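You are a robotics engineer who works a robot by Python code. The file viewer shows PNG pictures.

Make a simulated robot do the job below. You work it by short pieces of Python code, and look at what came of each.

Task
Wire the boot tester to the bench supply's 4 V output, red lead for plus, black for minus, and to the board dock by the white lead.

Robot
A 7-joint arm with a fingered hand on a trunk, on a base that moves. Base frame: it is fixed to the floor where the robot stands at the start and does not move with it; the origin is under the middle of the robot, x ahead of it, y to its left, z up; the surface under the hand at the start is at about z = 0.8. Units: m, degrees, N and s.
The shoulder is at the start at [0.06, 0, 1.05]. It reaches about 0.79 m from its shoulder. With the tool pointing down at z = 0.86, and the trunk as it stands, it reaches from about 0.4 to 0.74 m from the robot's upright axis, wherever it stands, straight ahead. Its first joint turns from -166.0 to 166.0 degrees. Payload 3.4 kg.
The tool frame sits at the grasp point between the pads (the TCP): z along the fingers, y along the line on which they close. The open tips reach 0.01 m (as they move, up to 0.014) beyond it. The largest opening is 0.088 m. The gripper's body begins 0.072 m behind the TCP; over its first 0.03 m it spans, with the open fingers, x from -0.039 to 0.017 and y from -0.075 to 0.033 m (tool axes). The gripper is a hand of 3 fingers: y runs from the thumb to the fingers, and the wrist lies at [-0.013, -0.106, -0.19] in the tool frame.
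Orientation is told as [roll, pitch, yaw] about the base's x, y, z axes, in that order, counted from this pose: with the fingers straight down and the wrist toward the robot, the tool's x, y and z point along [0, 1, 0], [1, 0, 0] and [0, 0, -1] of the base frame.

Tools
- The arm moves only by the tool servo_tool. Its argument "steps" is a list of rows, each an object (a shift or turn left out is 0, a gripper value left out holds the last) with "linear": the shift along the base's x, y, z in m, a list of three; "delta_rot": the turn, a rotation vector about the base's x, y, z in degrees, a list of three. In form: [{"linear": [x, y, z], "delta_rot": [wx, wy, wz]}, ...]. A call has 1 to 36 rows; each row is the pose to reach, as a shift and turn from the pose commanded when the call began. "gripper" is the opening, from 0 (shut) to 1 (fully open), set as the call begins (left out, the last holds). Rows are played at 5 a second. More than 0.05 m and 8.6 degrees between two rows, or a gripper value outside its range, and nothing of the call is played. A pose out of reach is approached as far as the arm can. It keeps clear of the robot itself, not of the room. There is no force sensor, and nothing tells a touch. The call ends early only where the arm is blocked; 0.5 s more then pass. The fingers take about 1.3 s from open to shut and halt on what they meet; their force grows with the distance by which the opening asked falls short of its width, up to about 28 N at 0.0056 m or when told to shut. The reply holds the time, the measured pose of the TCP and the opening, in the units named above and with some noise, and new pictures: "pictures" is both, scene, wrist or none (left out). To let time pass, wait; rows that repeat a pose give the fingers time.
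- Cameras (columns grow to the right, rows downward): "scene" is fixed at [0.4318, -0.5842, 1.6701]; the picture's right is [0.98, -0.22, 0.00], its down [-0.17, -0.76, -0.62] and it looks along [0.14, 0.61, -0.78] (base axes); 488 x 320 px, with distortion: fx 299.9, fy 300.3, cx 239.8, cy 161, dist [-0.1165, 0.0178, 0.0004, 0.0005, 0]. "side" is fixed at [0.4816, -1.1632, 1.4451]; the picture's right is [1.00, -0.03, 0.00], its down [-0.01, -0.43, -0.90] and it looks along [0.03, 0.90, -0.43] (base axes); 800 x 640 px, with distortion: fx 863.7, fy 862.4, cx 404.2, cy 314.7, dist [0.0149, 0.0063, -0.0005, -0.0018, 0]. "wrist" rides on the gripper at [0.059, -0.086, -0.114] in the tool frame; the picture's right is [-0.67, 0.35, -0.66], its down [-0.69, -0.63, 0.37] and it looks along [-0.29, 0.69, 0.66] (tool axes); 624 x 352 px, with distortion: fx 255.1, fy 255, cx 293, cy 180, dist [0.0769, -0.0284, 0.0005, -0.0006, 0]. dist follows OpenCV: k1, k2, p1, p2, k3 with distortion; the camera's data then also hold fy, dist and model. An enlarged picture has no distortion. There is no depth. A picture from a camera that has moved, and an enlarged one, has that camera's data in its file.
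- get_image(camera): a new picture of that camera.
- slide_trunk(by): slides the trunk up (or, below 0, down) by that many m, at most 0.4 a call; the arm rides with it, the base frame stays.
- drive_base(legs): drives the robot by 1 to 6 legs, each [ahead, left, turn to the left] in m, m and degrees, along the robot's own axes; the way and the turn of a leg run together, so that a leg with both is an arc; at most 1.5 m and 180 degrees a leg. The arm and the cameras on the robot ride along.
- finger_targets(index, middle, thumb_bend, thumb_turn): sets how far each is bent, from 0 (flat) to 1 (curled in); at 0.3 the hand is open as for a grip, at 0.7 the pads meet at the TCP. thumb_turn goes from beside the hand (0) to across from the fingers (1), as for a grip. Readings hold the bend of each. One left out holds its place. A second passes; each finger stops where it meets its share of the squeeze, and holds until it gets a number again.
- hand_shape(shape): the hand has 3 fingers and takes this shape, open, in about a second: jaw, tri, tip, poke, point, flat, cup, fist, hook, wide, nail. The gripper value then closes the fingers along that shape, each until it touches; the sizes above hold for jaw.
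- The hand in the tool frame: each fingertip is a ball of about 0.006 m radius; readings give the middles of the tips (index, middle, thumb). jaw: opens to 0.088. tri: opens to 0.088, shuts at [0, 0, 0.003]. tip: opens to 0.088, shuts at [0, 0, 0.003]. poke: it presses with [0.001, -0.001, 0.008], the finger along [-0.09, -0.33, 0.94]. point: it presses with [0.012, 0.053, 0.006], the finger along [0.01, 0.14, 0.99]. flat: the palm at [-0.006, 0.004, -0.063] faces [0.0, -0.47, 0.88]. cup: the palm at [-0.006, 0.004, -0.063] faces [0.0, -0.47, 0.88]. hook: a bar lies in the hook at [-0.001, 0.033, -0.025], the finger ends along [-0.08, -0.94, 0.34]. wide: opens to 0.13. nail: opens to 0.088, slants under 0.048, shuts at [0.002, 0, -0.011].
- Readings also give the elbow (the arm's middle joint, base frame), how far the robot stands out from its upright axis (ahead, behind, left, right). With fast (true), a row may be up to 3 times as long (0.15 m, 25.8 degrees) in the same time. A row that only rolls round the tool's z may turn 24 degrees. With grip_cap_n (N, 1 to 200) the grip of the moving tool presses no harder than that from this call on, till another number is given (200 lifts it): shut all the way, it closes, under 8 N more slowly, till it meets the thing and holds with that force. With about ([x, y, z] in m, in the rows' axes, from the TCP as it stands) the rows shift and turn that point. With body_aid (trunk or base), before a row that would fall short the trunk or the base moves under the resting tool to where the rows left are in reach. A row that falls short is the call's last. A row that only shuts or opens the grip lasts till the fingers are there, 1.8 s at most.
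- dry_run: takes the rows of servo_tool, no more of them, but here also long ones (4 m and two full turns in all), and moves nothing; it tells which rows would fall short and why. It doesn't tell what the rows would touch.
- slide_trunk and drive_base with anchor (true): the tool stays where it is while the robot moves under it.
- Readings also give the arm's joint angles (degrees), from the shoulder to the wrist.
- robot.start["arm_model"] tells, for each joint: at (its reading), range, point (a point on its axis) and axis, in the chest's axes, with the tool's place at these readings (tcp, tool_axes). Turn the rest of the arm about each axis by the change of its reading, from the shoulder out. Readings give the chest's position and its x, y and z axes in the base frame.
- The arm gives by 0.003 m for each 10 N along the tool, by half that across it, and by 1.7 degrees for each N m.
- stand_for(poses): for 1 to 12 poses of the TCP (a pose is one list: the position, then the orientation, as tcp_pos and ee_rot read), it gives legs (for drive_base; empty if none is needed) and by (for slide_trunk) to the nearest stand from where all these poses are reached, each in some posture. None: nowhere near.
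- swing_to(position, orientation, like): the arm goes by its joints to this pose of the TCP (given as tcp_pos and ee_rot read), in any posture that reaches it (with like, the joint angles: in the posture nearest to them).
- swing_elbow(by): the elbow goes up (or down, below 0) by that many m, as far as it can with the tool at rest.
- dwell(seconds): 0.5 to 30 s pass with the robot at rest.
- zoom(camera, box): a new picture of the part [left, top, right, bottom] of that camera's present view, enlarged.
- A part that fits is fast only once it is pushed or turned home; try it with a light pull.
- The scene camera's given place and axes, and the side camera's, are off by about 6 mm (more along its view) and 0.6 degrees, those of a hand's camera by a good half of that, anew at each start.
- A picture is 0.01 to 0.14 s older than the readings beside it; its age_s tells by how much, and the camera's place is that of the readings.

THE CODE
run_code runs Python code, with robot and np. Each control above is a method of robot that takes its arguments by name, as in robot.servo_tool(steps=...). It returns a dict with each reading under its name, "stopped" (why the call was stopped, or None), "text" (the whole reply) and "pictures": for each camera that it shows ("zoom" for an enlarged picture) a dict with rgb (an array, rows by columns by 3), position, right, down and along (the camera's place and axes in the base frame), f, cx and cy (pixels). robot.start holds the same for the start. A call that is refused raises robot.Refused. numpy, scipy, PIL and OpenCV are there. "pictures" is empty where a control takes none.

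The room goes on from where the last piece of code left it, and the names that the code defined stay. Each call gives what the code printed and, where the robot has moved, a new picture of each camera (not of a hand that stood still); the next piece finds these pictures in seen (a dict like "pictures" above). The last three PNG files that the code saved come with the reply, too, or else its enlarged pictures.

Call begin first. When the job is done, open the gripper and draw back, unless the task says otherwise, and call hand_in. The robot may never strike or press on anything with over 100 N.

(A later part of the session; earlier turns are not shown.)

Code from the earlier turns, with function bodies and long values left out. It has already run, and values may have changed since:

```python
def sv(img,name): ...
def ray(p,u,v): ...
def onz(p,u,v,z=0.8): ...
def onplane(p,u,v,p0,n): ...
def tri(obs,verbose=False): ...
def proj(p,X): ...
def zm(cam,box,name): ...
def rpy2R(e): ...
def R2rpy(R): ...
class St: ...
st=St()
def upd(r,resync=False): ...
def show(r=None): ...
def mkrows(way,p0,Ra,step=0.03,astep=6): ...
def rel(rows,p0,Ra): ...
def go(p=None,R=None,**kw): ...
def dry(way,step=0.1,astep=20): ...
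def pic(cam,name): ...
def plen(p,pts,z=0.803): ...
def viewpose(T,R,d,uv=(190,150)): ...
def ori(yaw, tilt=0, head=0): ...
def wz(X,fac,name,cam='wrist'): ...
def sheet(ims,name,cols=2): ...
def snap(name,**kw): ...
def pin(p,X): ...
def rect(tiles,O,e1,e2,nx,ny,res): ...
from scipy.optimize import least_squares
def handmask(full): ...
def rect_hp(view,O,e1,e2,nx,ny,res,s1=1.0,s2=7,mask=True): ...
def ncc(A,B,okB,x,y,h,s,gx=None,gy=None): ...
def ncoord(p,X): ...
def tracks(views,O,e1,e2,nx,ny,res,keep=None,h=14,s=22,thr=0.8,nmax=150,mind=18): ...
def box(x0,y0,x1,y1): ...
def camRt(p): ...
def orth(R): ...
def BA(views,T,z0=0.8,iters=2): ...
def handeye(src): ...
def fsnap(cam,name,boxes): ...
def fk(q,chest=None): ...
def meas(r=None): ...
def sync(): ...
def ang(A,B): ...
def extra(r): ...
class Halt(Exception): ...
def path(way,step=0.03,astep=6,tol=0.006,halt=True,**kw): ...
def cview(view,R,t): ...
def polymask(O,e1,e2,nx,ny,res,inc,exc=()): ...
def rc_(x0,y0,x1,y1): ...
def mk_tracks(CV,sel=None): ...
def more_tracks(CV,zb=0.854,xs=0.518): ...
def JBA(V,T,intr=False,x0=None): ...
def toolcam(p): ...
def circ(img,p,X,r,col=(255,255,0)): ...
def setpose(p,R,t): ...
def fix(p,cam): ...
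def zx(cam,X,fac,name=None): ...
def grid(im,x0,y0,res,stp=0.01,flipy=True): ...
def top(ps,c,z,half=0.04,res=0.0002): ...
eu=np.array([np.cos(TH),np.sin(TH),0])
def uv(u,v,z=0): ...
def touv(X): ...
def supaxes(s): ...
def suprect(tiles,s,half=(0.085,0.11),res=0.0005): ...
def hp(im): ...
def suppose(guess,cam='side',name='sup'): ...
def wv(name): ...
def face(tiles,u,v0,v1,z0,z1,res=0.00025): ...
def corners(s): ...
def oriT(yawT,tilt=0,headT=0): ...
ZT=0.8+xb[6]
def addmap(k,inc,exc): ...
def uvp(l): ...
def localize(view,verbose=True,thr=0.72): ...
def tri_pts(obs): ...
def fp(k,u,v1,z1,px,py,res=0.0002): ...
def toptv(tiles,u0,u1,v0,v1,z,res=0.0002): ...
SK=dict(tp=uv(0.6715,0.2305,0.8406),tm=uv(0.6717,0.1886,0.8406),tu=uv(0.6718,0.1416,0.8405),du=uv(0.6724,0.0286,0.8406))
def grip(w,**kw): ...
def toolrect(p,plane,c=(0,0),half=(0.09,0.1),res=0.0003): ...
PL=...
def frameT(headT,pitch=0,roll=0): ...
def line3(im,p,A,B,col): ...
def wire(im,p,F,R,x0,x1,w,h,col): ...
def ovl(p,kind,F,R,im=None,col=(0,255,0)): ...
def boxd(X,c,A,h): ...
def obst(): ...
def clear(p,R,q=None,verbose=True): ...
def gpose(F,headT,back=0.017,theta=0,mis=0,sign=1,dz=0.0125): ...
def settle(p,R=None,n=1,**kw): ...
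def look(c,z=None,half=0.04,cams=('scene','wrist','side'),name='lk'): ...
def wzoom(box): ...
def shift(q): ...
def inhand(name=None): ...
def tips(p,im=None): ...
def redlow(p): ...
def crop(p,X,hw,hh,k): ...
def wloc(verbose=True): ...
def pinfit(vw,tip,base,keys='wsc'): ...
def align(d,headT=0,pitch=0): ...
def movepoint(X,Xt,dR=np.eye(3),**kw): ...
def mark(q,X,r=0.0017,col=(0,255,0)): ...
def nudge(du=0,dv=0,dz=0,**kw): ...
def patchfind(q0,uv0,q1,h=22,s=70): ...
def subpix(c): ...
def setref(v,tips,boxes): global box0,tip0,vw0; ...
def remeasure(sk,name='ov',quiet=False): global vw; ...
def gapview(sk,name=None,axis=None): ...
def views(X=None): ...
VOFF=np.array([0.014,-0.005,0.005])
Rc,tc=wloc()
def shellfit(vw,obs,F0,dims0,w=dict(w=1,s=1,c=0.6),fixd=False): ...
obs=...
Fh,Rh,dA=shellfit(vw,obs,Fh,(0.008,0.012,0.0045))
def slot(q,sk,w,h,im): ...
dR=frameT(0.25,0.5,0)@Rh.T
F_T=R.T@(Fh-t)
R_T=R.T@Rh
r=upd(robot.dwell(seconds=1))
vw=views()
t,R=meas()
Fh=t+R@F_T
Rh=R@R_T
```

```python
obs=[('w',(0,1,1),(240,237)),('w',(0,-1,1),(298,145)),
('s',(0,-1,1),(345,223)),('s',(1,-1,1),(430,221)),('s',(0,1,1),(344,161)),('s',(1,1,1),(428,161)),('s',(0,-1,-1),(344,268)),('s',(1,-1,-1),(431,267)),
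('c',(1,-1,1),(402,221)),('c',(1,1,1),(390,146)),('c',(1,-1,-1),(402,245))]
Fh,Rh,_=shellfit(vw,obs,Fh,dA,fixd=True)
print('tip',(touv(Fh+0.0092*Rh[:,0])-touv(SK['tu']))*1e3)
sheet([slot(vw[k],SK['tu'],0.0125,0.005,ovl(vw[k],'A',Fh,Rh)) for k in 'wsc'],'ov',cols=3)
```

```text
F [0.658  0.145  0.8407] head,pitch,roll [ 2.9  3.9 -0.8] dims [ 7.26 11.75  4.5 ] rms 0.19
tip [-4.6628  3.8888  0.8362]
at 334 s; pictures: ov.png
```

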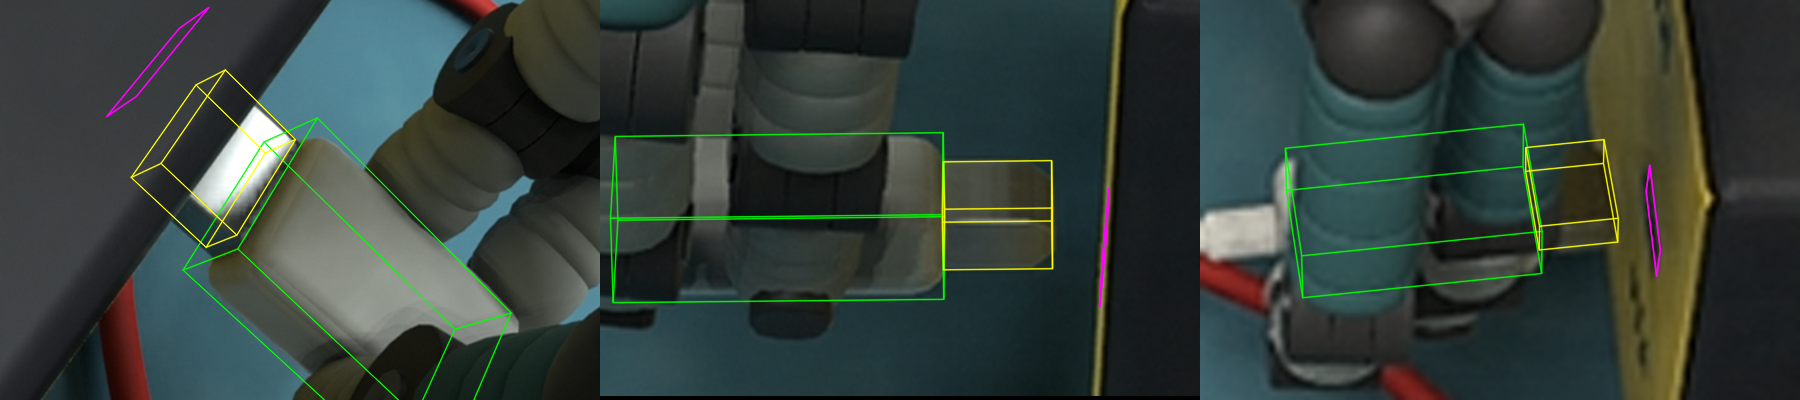

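```python
Th=Fh+0.0092*Rh[:,0]
dR=frameT(0.25,1.2,0)@frameT(3.6,2.5,-0.5).T
t,R=meas(); F_T=R.T@(Fh-t); R_T=R.T@frameT(3.6,2.5,-0.5)
movepoint(Th,SK['tu']-0.003*eu,dR,step=0.003,astep=1.5); r=upd(robot.dwell(seconds=1)); print(r['gripper_width'],r['fingertips'])
def checkA(sk,kind='A',name='ov',sw=0.0125,sh=0.005):
    global vw,Fh,Rh
    vw=views(); t,R=meas(); Fh=t+R@F_T; Rh=R@R_T; print('tip by reading',((touv(Fh+PL[kind]['l']*Rh[:,0])-touv(sk))*1e3).round(2))
    ims=[]
    for k in 'wsc':
        im=vw[k]['rgb'].copy(); wire(im,vw[k],sk,frameT(0.25),-0.012,0,PL[kind]['w'],PL[kind]['h'],(255,0,255)); ims.append(im)
    sheet([vw[k]['rgb'] for k in 'wsc']+ims,name,cols=3)
checkA(SK['tu'])
```

```text
0.0072 [[0.0045, 0.0061, 0.0031], [-0.0103, 0.0068, 0.0042], [-0.001, -0.0181, 0.0033]]
tip by reading [-2.09 -1.31 -0.87]
at 336 s; pictures: scene, wrist, side, ov.png
```

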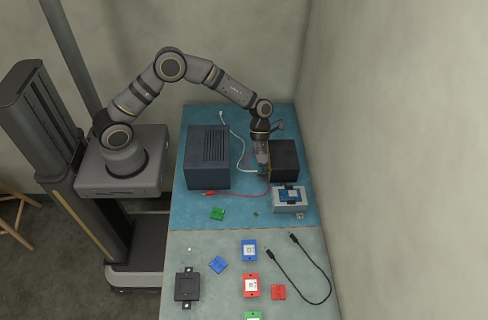

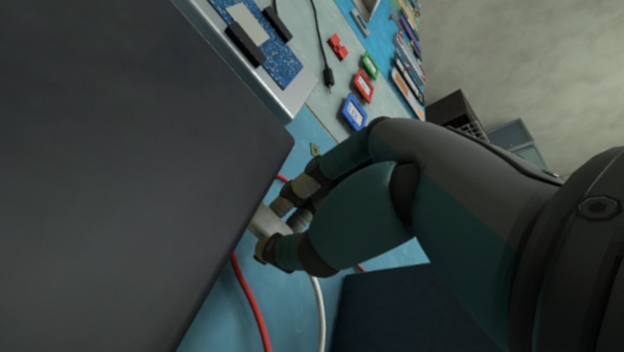

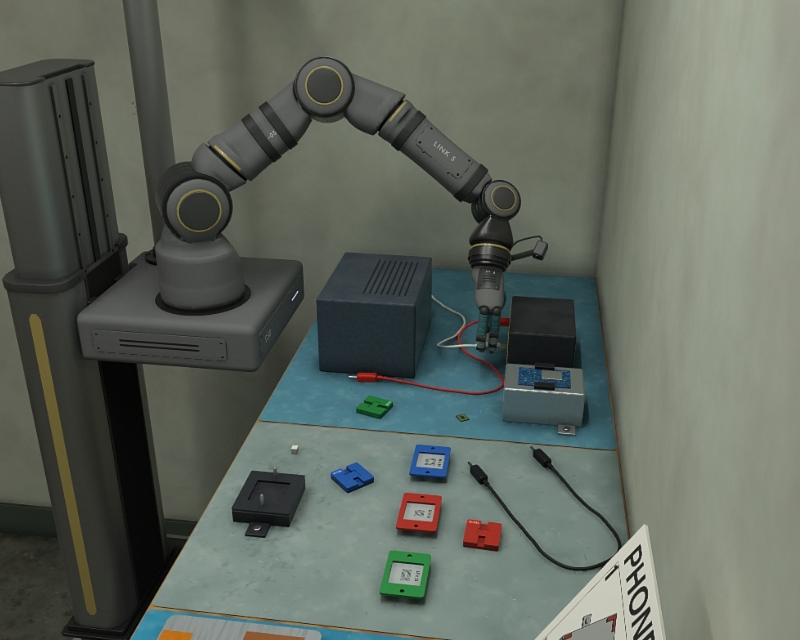

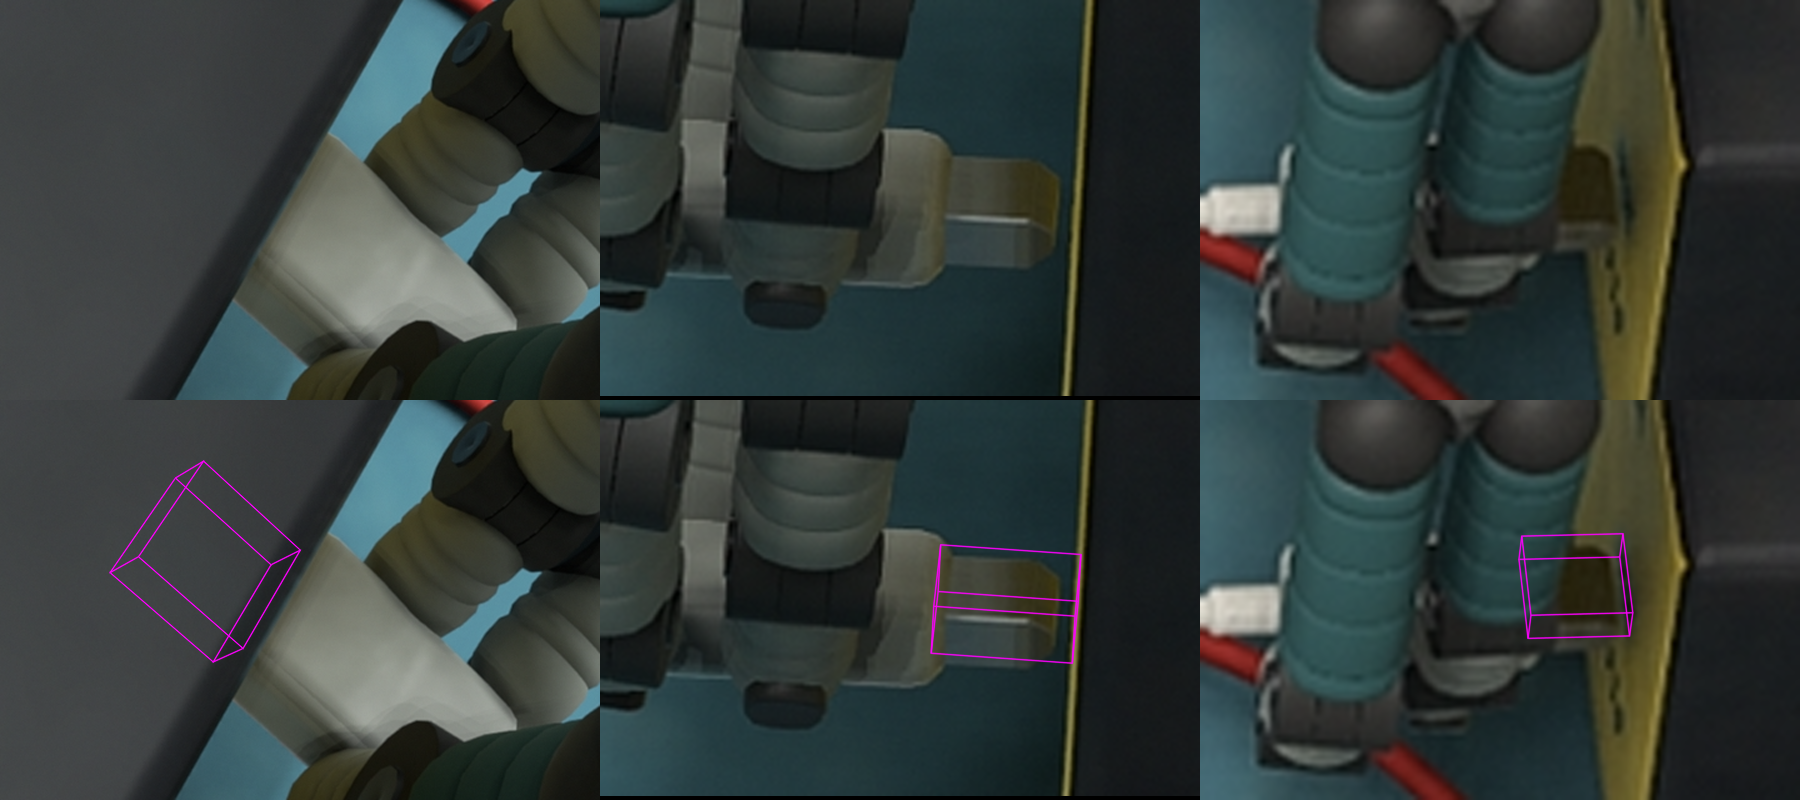

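```python
r=nudge(0.3,1.3,0.3); checkA(SK['tu'])
```

```text
tip by reading [-3.61 -0.28  0.13]
at 338 s; pictures: scene, wrist, side, ov.png
```

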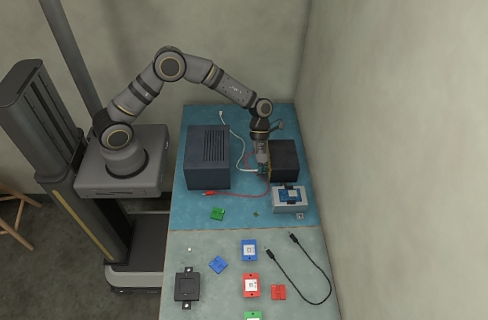

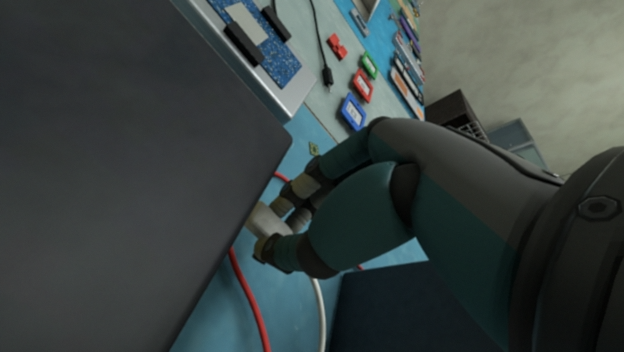

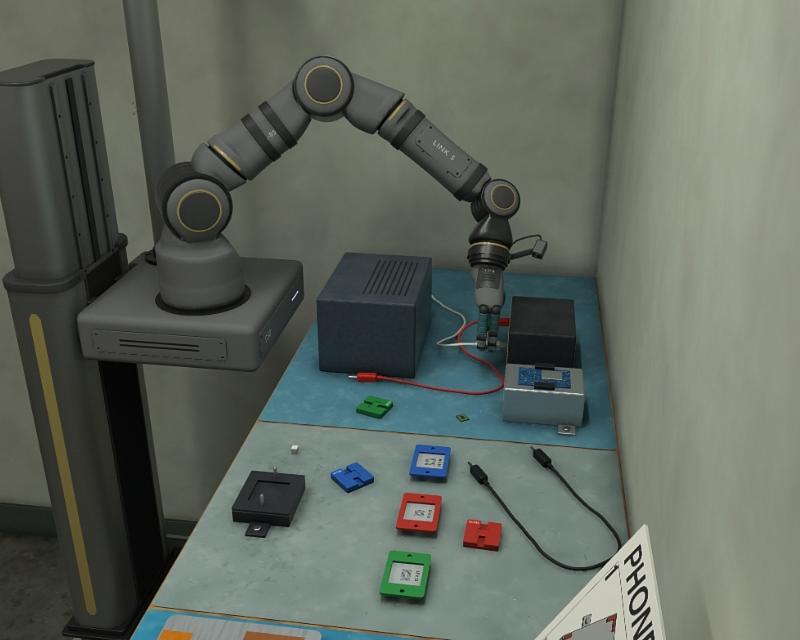

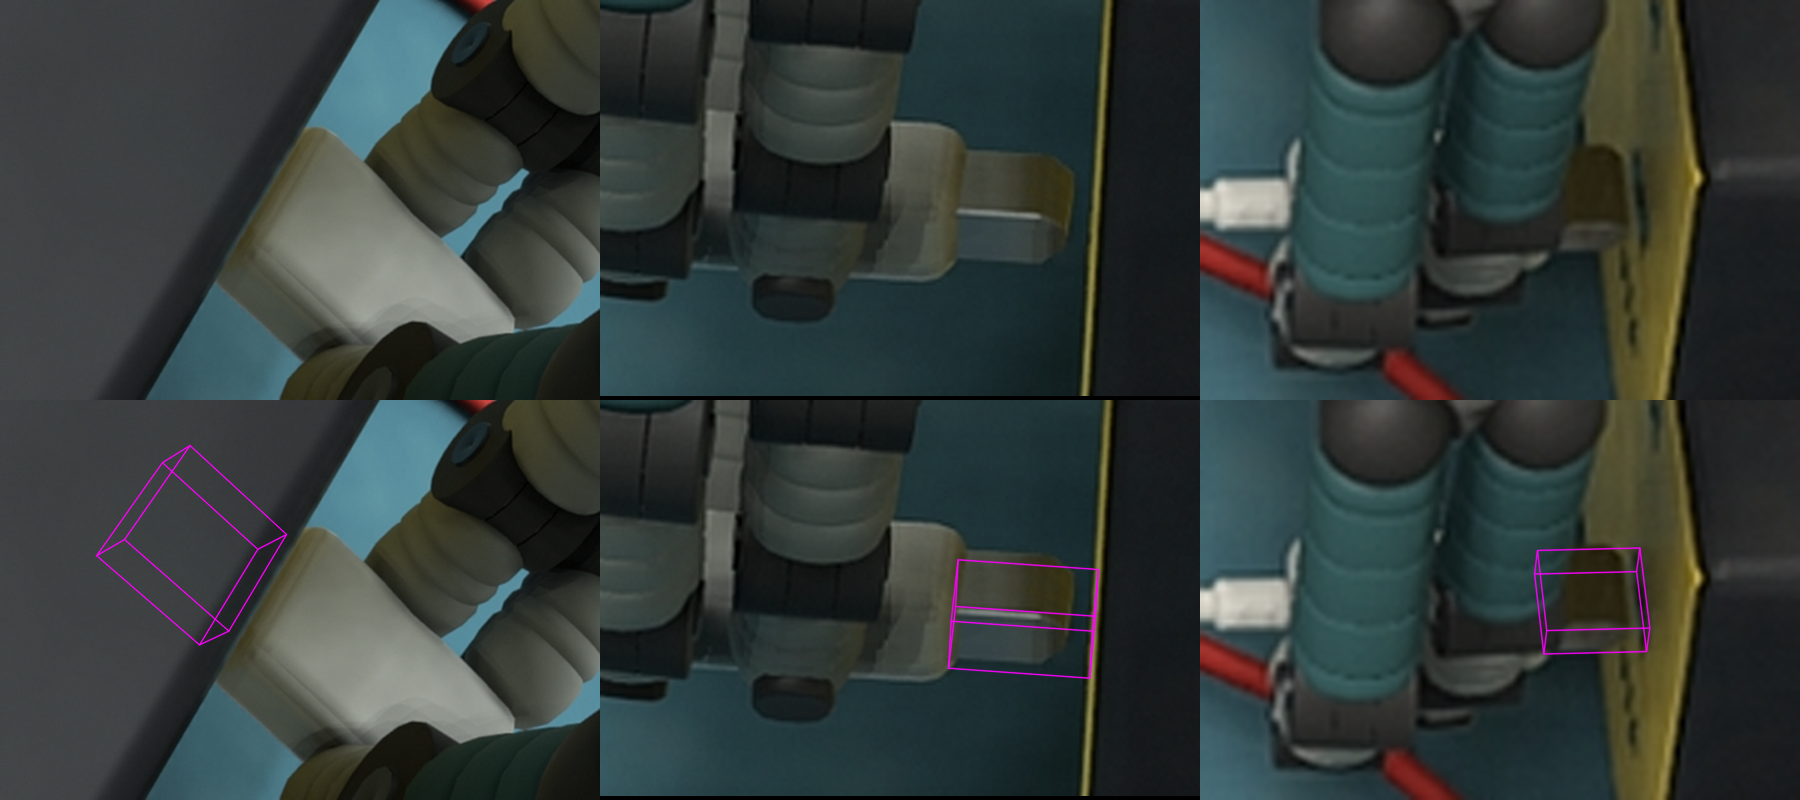

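```python
r=nudge(1.8,0.2,-0.9); checkA(SK['tu'])
```

```text
tip by reading [-2.2  -0.82  0.08]
at 339 s; pictures: scene, wrist, side, ov.png
```

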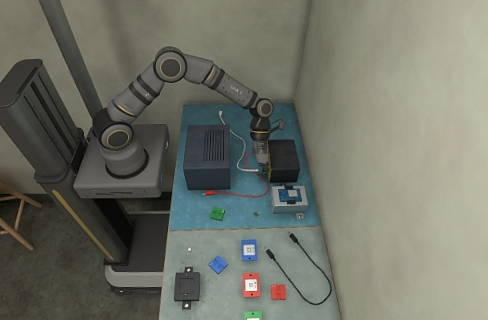

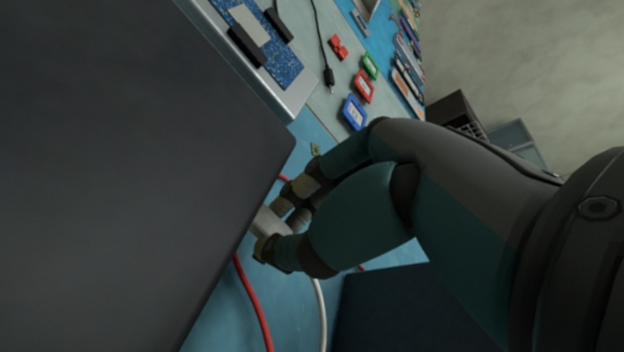

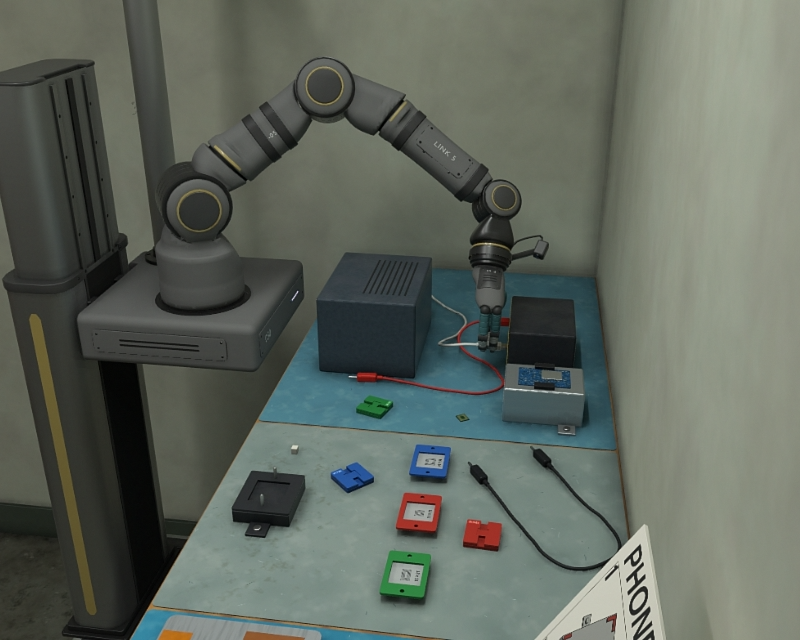

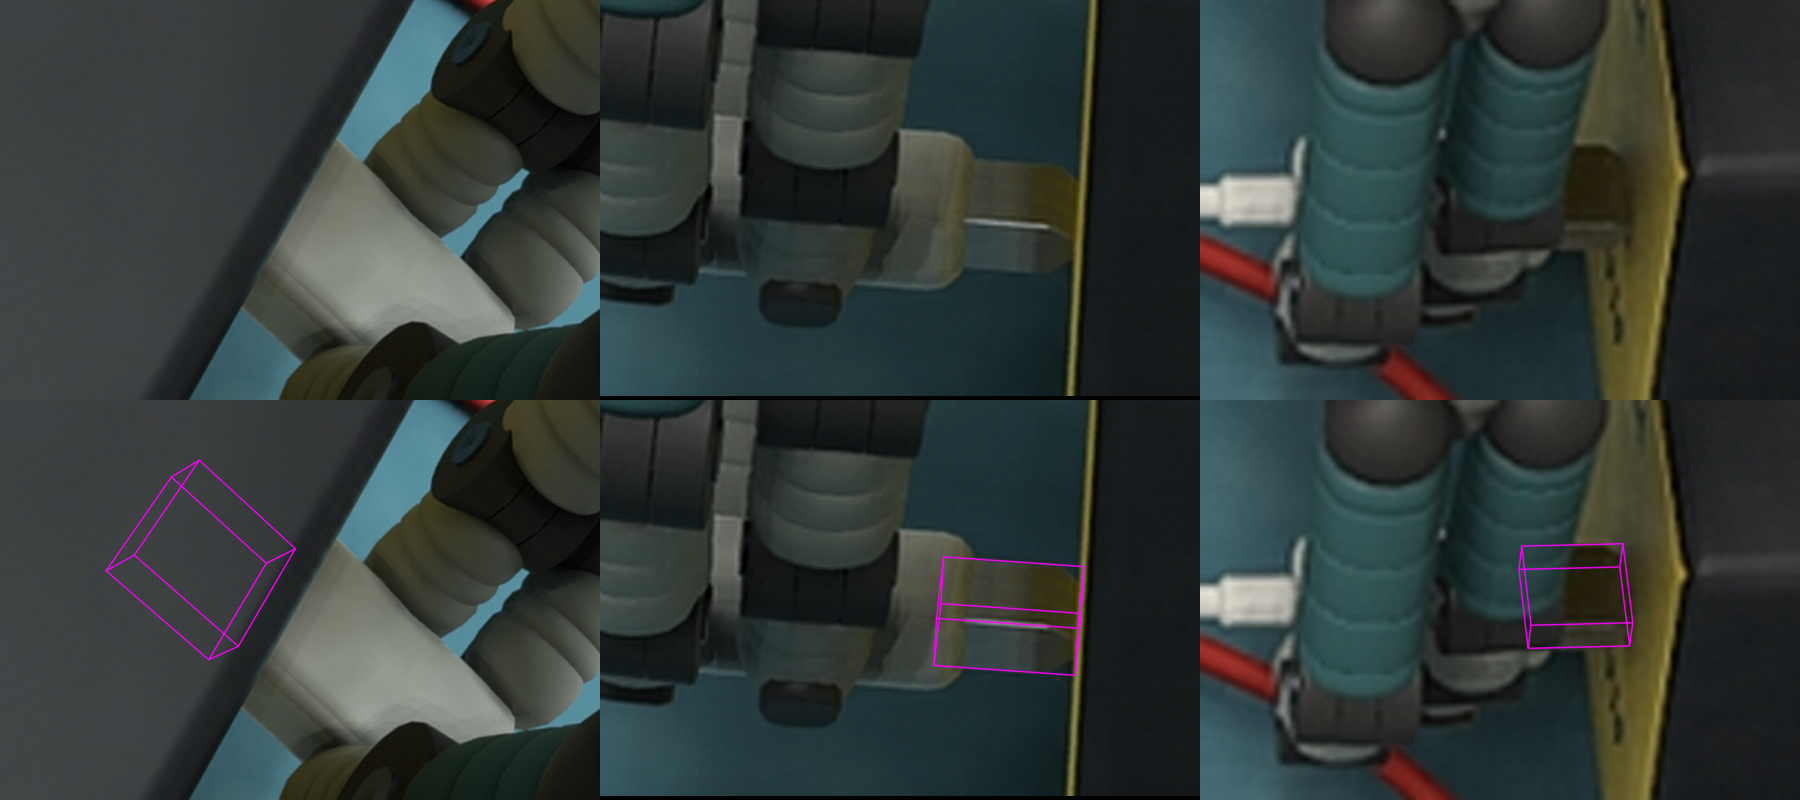

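```python
g=[]
for i in range(2):
    r=nudge(3,0,0,step=0.001,tol=0.012); print(touv(r['tcp_pos']),touv(st.p),r['gripper_width'],r['fingertips']); g+=gapview(SK['tu'])
sheet(g,'ov',cols=2)
```

```text
[0.6462 0.1354 0.8487] [0.6476 0.1377 0.8484] 0.0075 [[0.0045, 0.0061, 0.0031], [-0.0086, 0.0072, 0.0033], [0.0001, -0.0194, 0.0029]]
[0.6477 0.1361 0.847 ] [0.6506 0.1377 0.8484] 0.0078 [[0.0045, 0.0061, 0.0031], [-0.0086, 0.0072, 0.0033], [0.0001, -0.0194, 0.0029]]
at 342 s; pictures: scene, wrist, side, ov.png
```

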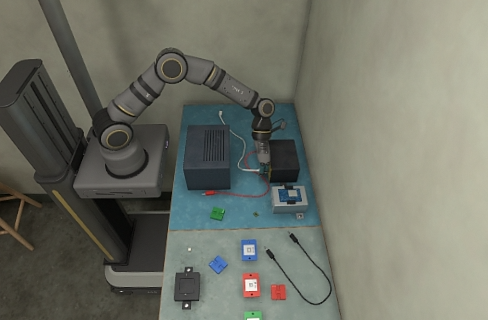

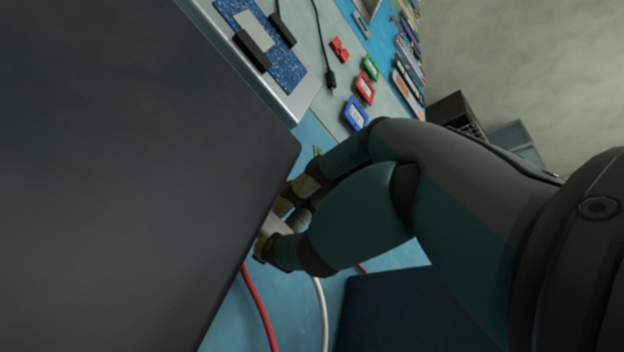

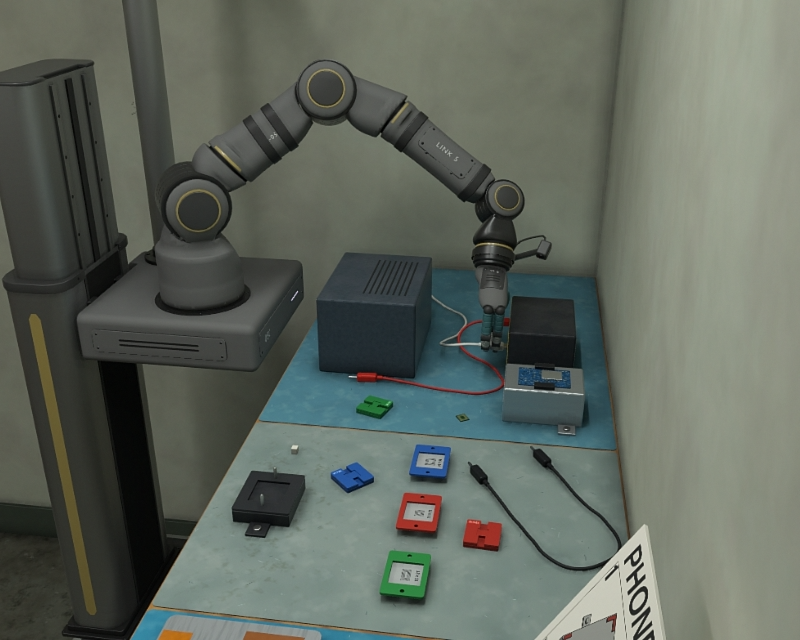

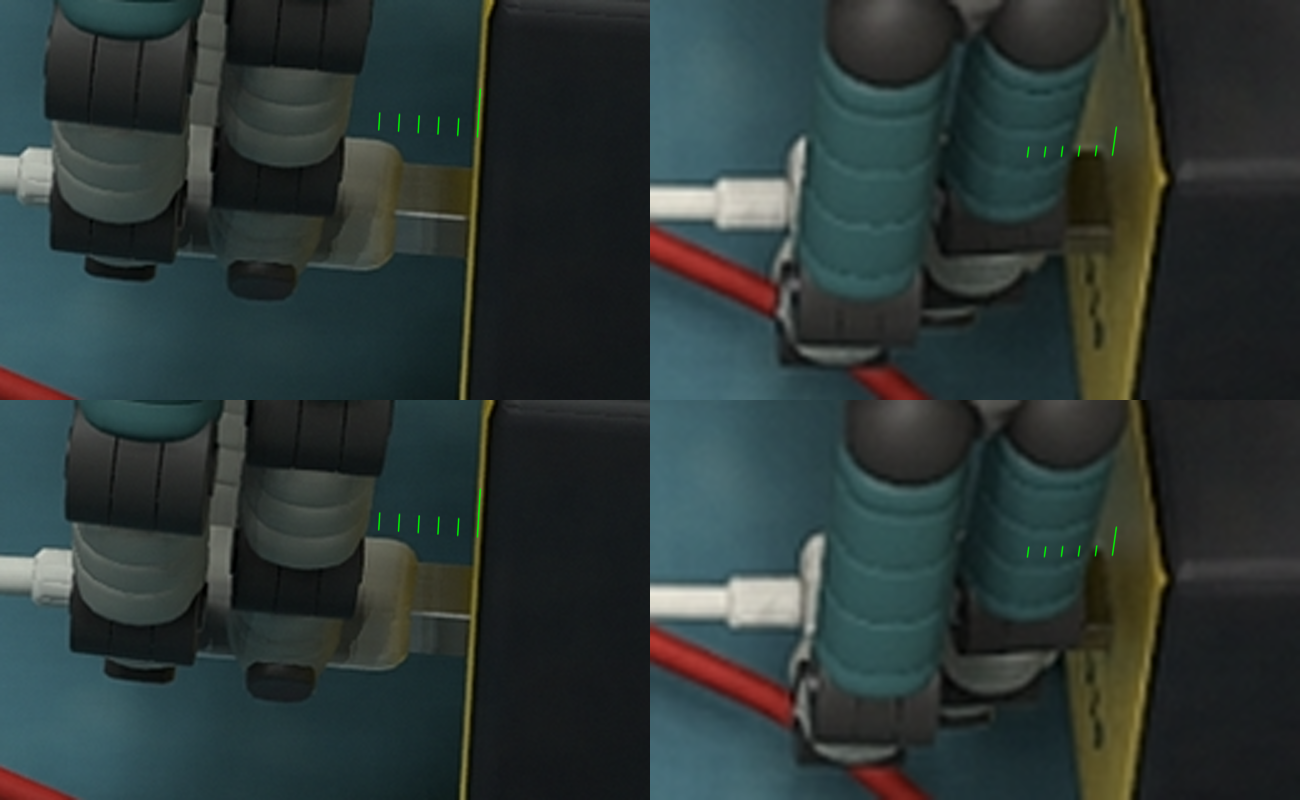

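```python
g=[]
r=grip(0.0,grip_cap_n=14); r=upd(robot.dwell(seconds=0.5))
for i in range(3):
    r=nudge(2.2,0,0,step=0.001,tol=0.012); print(touv(r['tcp_pos']),touv(st.p),r['gripper_width'],r['fingertips']); g+=gapview(SK['tu'])
sheet(g,'ov',cols=2)
```

```text
[0.6491 0.1351 0.8476] [0.6528 0.1377 0.8484] 0.0064 [[0.0057, 0.0046, 0.0038], [-0.0093, 0.0059, 0.0036], [0.0001, -0.0175, 0.003]]
[0.65   0.1362 0.8493] [0.655  0.1377 0.8484] 0.0062 [[0.0057, 0.0046, 0.0038], [-0.0086, 0.007, 0.0029], [0.0001, -0.0175, 0.003]]
[0.654  0.1376 0.8482] [0.6572 0.1377 0.8484] 0.006 [[0.0057, 0.0046, 0.0038], [-0.0089, 0.0061, 0.0035], [0.0001, -0.0175, 0.003]]
at 347 s; pictures: scene, wrist, side, ov.png
```

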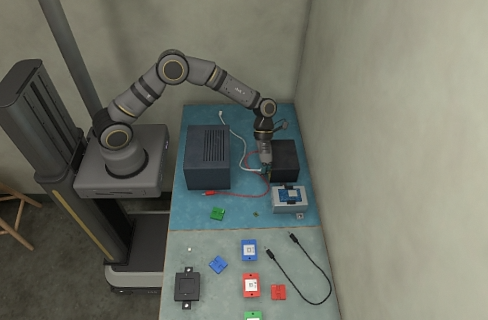

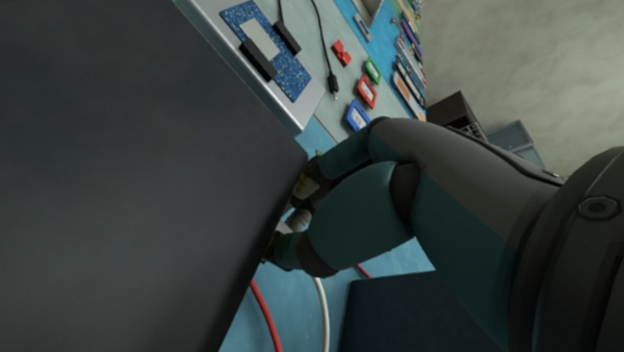

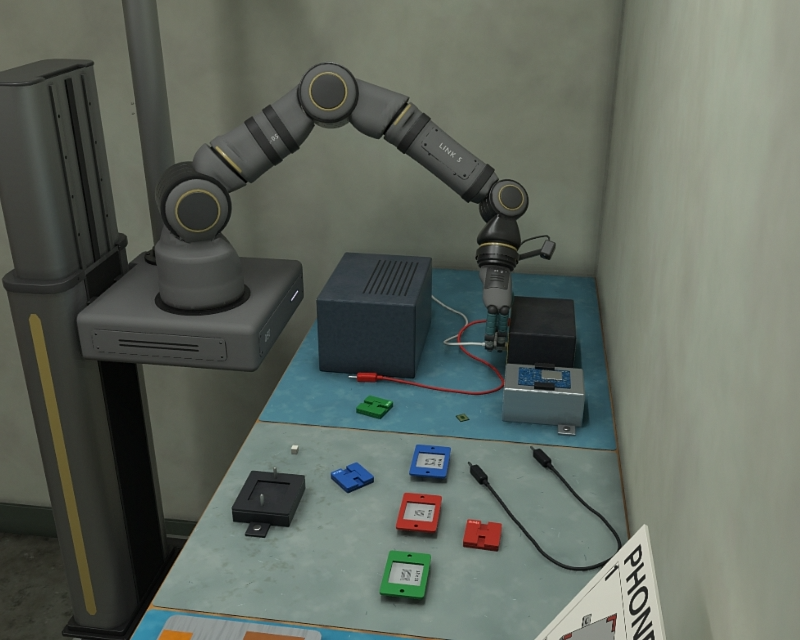

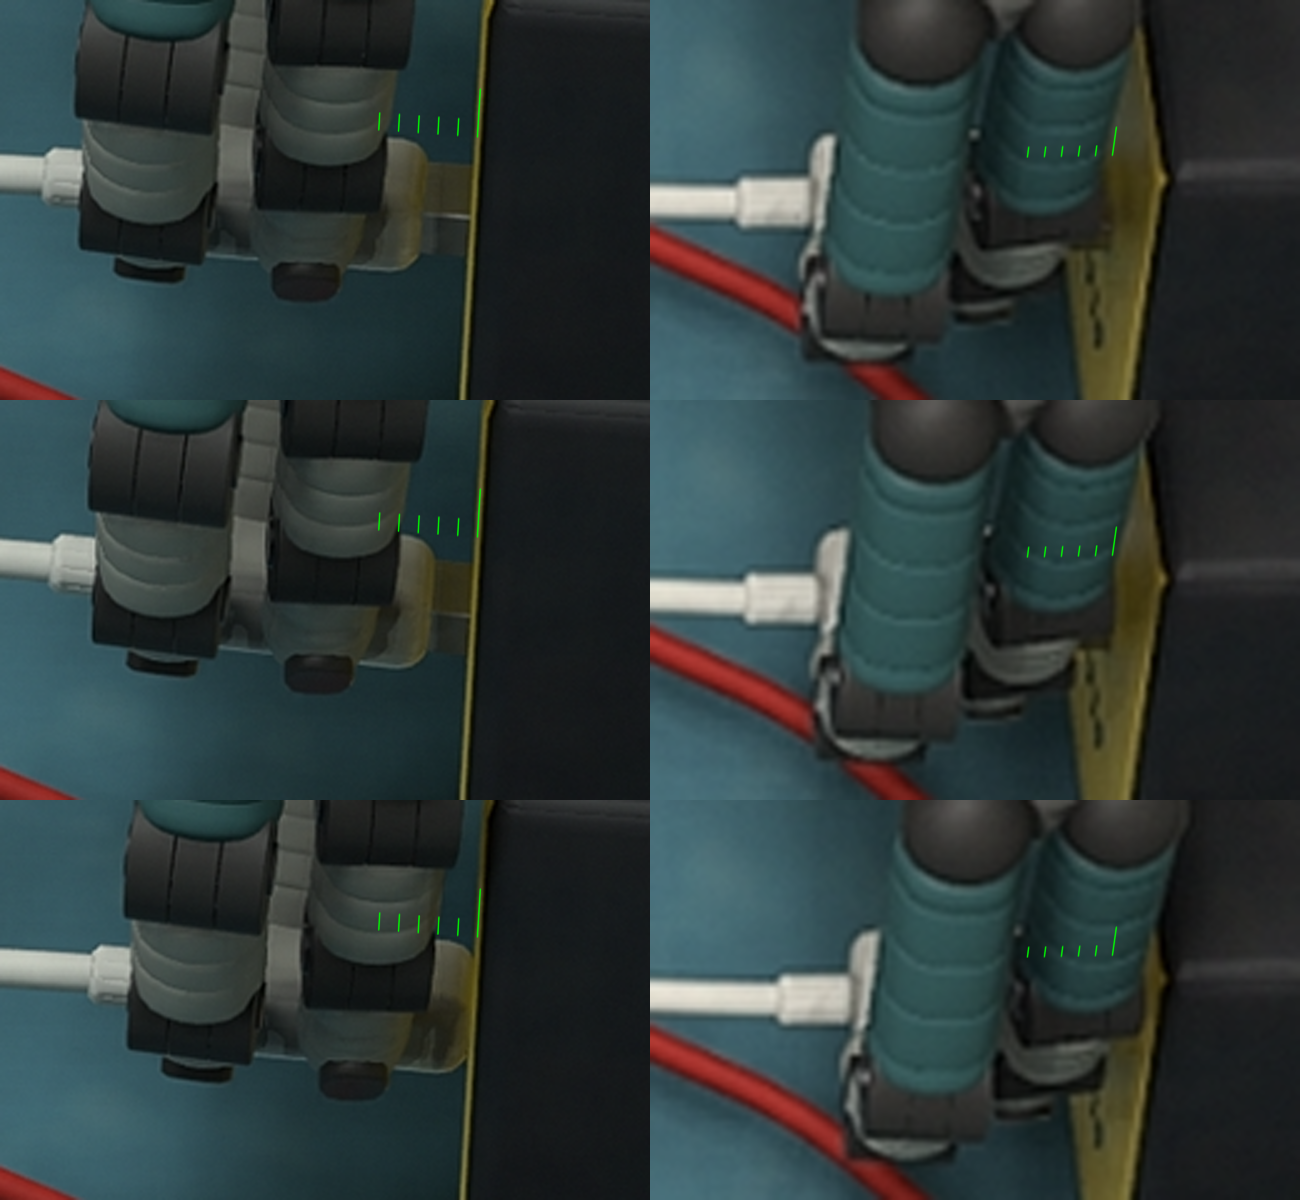

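```python
def finish(sk,open_w,back=3.5,name='ov',up=True):
    g=[]
    r=nudge(1.2,0,0,step=0.001,tol=0.012); print(touv(r['tcp_pos']),touv(st.p)); g+=gapview(sk)
    r=nudge(-back,0,0,step=0.002,tol=0.012); r=grip(0.0,grip_cap_n=2); r=upd(robot.dwell(seconds=0.5))
    r=nudge(-3,0,0,step=0.001,tol=0.012); print(touv(r['tcp_pos']),touv(st.p),r['gripper_width']); g+=gapview(sk)
    r=grip(open_w,grip_cap_n=10); r=upd(robot.dwell(seconds=0.5))
    go(st.p+uv(-0.004,0,0.03),step=0.008); go(st.p+uv(-0.02,0,0.06)); g+=gapview(sk)
    sheet(g,name,cols=2)
finish(SK['tu'],0.034,back=3)
```

```text
[0.654  0.1377 0.8479] [0.6584 0.1377 0.8484]
[0.6517 0.1377 0.8487] [0.6524 0.1377 0.8484] 0.0072
at 357 s; pictures: scene, wrist, side, ov.png
```

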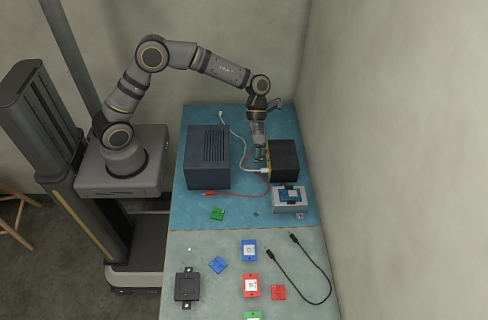

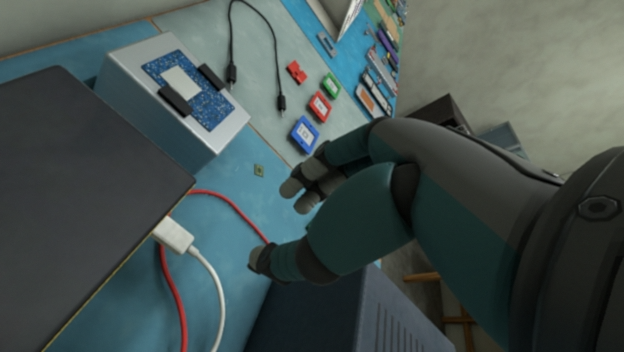

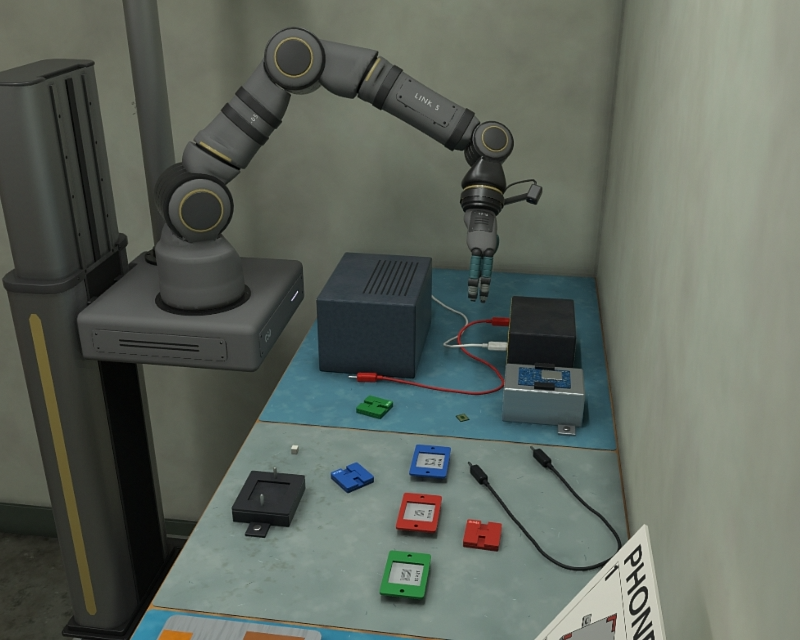

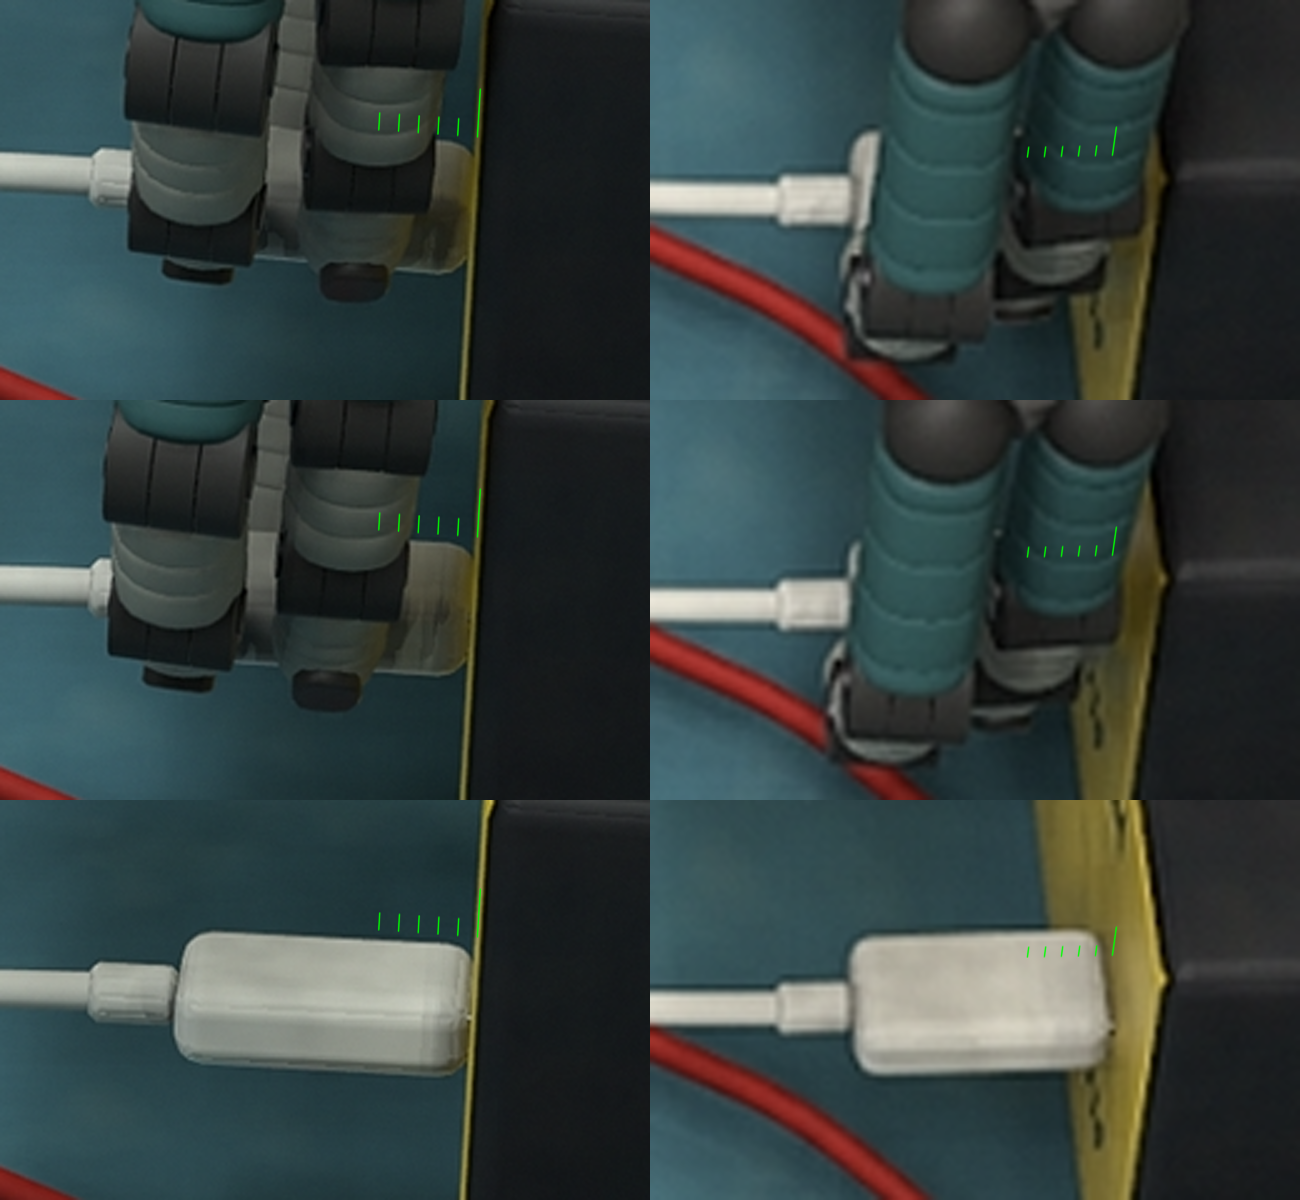

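```python
PL['A']['L']=0.030
path([(uv(0.61,0.20,1.02),oriT(-70)),(uv(0.56,0.38,1.02),oriT(0)),(uv(0.54,0.43,0.95),oriT(15))],step=0.03,astep=6); show(); clear(st.p,st.R,st.last['joint angles'])
ps=look((0.505,0.485),z=ZT+0.0035,half=0.05,cams=('scene','wrist'))
```

```text
t 362.1 tcp [0.6087, 0.315, 0.9503] rot [-0.4, 0.1, 3.5] w 0.033 stopped None 
  q [-52.8, 8.7, -11.8, 117.7, -36.5, 24.6, 56.6] elbow [0.2684, 0.1635, 1.2987] trunk [-0.517, 0.073] base [0.1556, 0.1362, -10.9]
clear {'wallL': (0.077, 'h11')}
at 362 s; pictures: scene, wrist, side, lk.png
```

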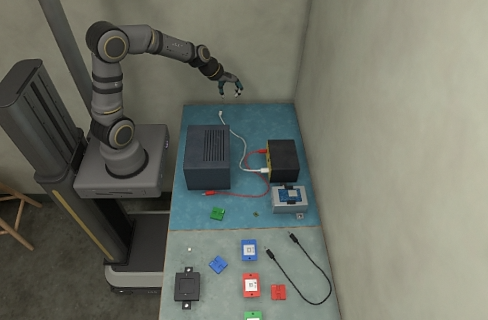

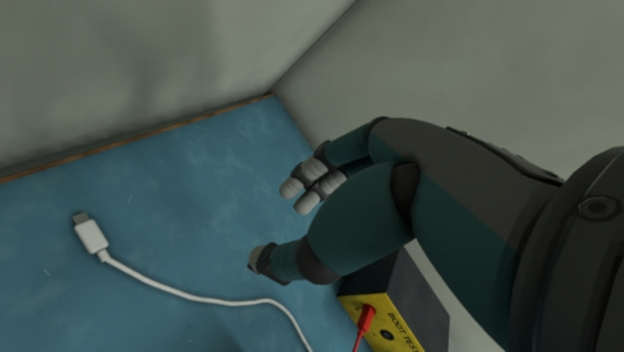

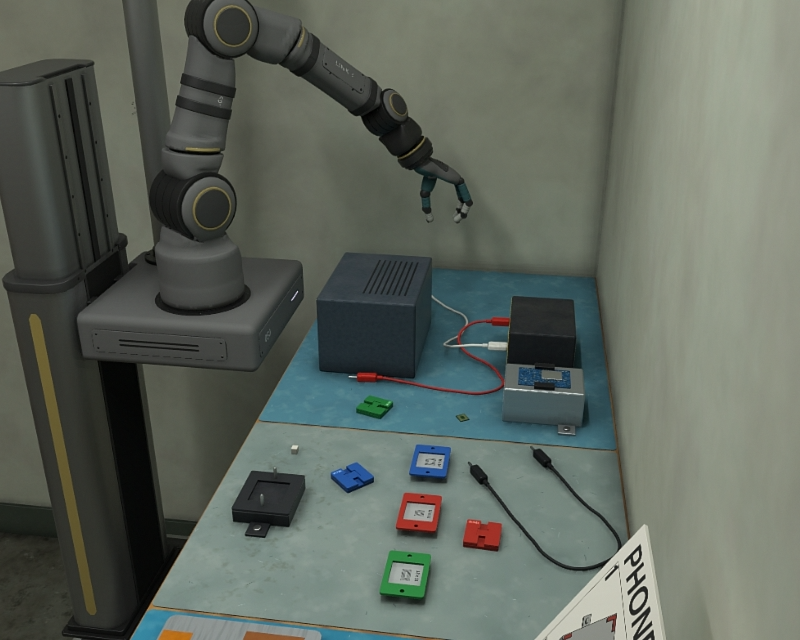

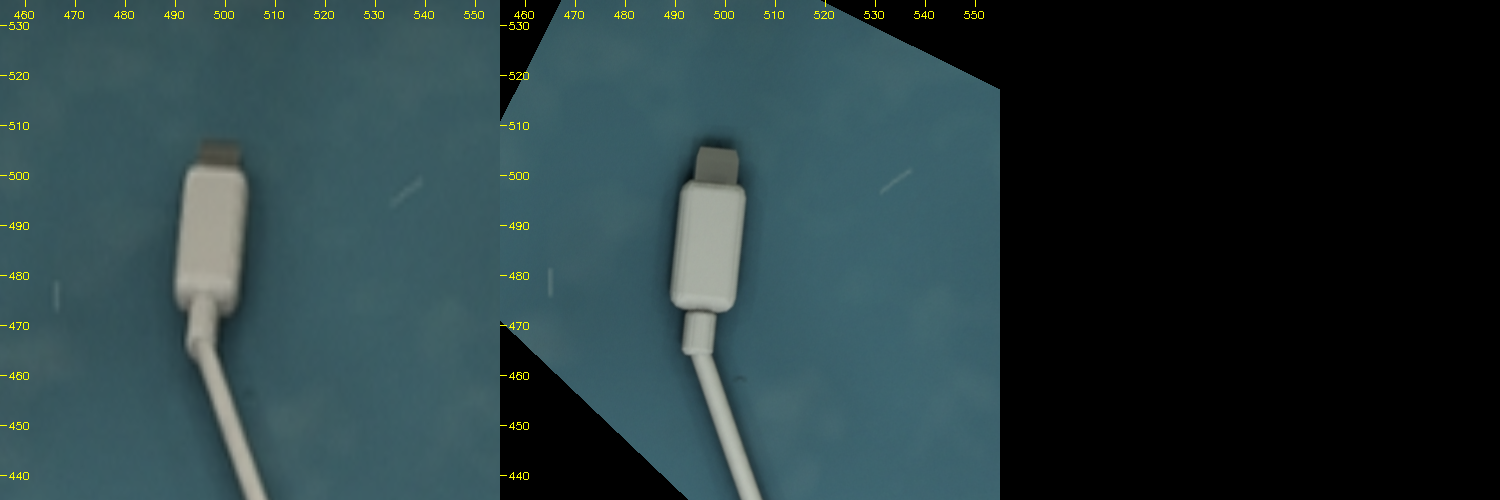

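```python
PL['C'].update(L=0.025,W=0.012,H=0.007,l=0.0072)
FC=uv(0.498,0.4988,ZT+0.004)
p,R=gpose(FC,85,back=0.0135,theta=0,mis=20,dz=0.0118); clear(p,R)
r=grip(0.032)
print(settle(p+[0,0,0.03],R,step=0.02)); print(settle(p,step=0.006)); show(); clear(*meas(),st.last['joint angles'])
q=zx('wrist',FC,4); sv(tips(q,ovl(q,'C',FC,frameT(85))),'a.png')
```

```text
clear {'wallL': (0.021, 'h11')}
[-0.0002 -0.0001  0.0002]
[-0.0002  0.0004  0.0005]
t 367.4 tcp [0.5801, 0.382, 0.8109] rot [-0.3, 0.0, 3.5] w 0.0338 stopped None 
  q [-80.7, 36.2, -30.4, 116.3, -62.5, 9.0, 105.4] elbow [0.2862, 0.2824, 1.2353] trunk [-0.517, 0.073] base [0.1556, 0.1362, -10.9]
clear {'wallL': (0.02, 'h11')}
at 367 s; pictures: scene, wrist, side, a.png
```

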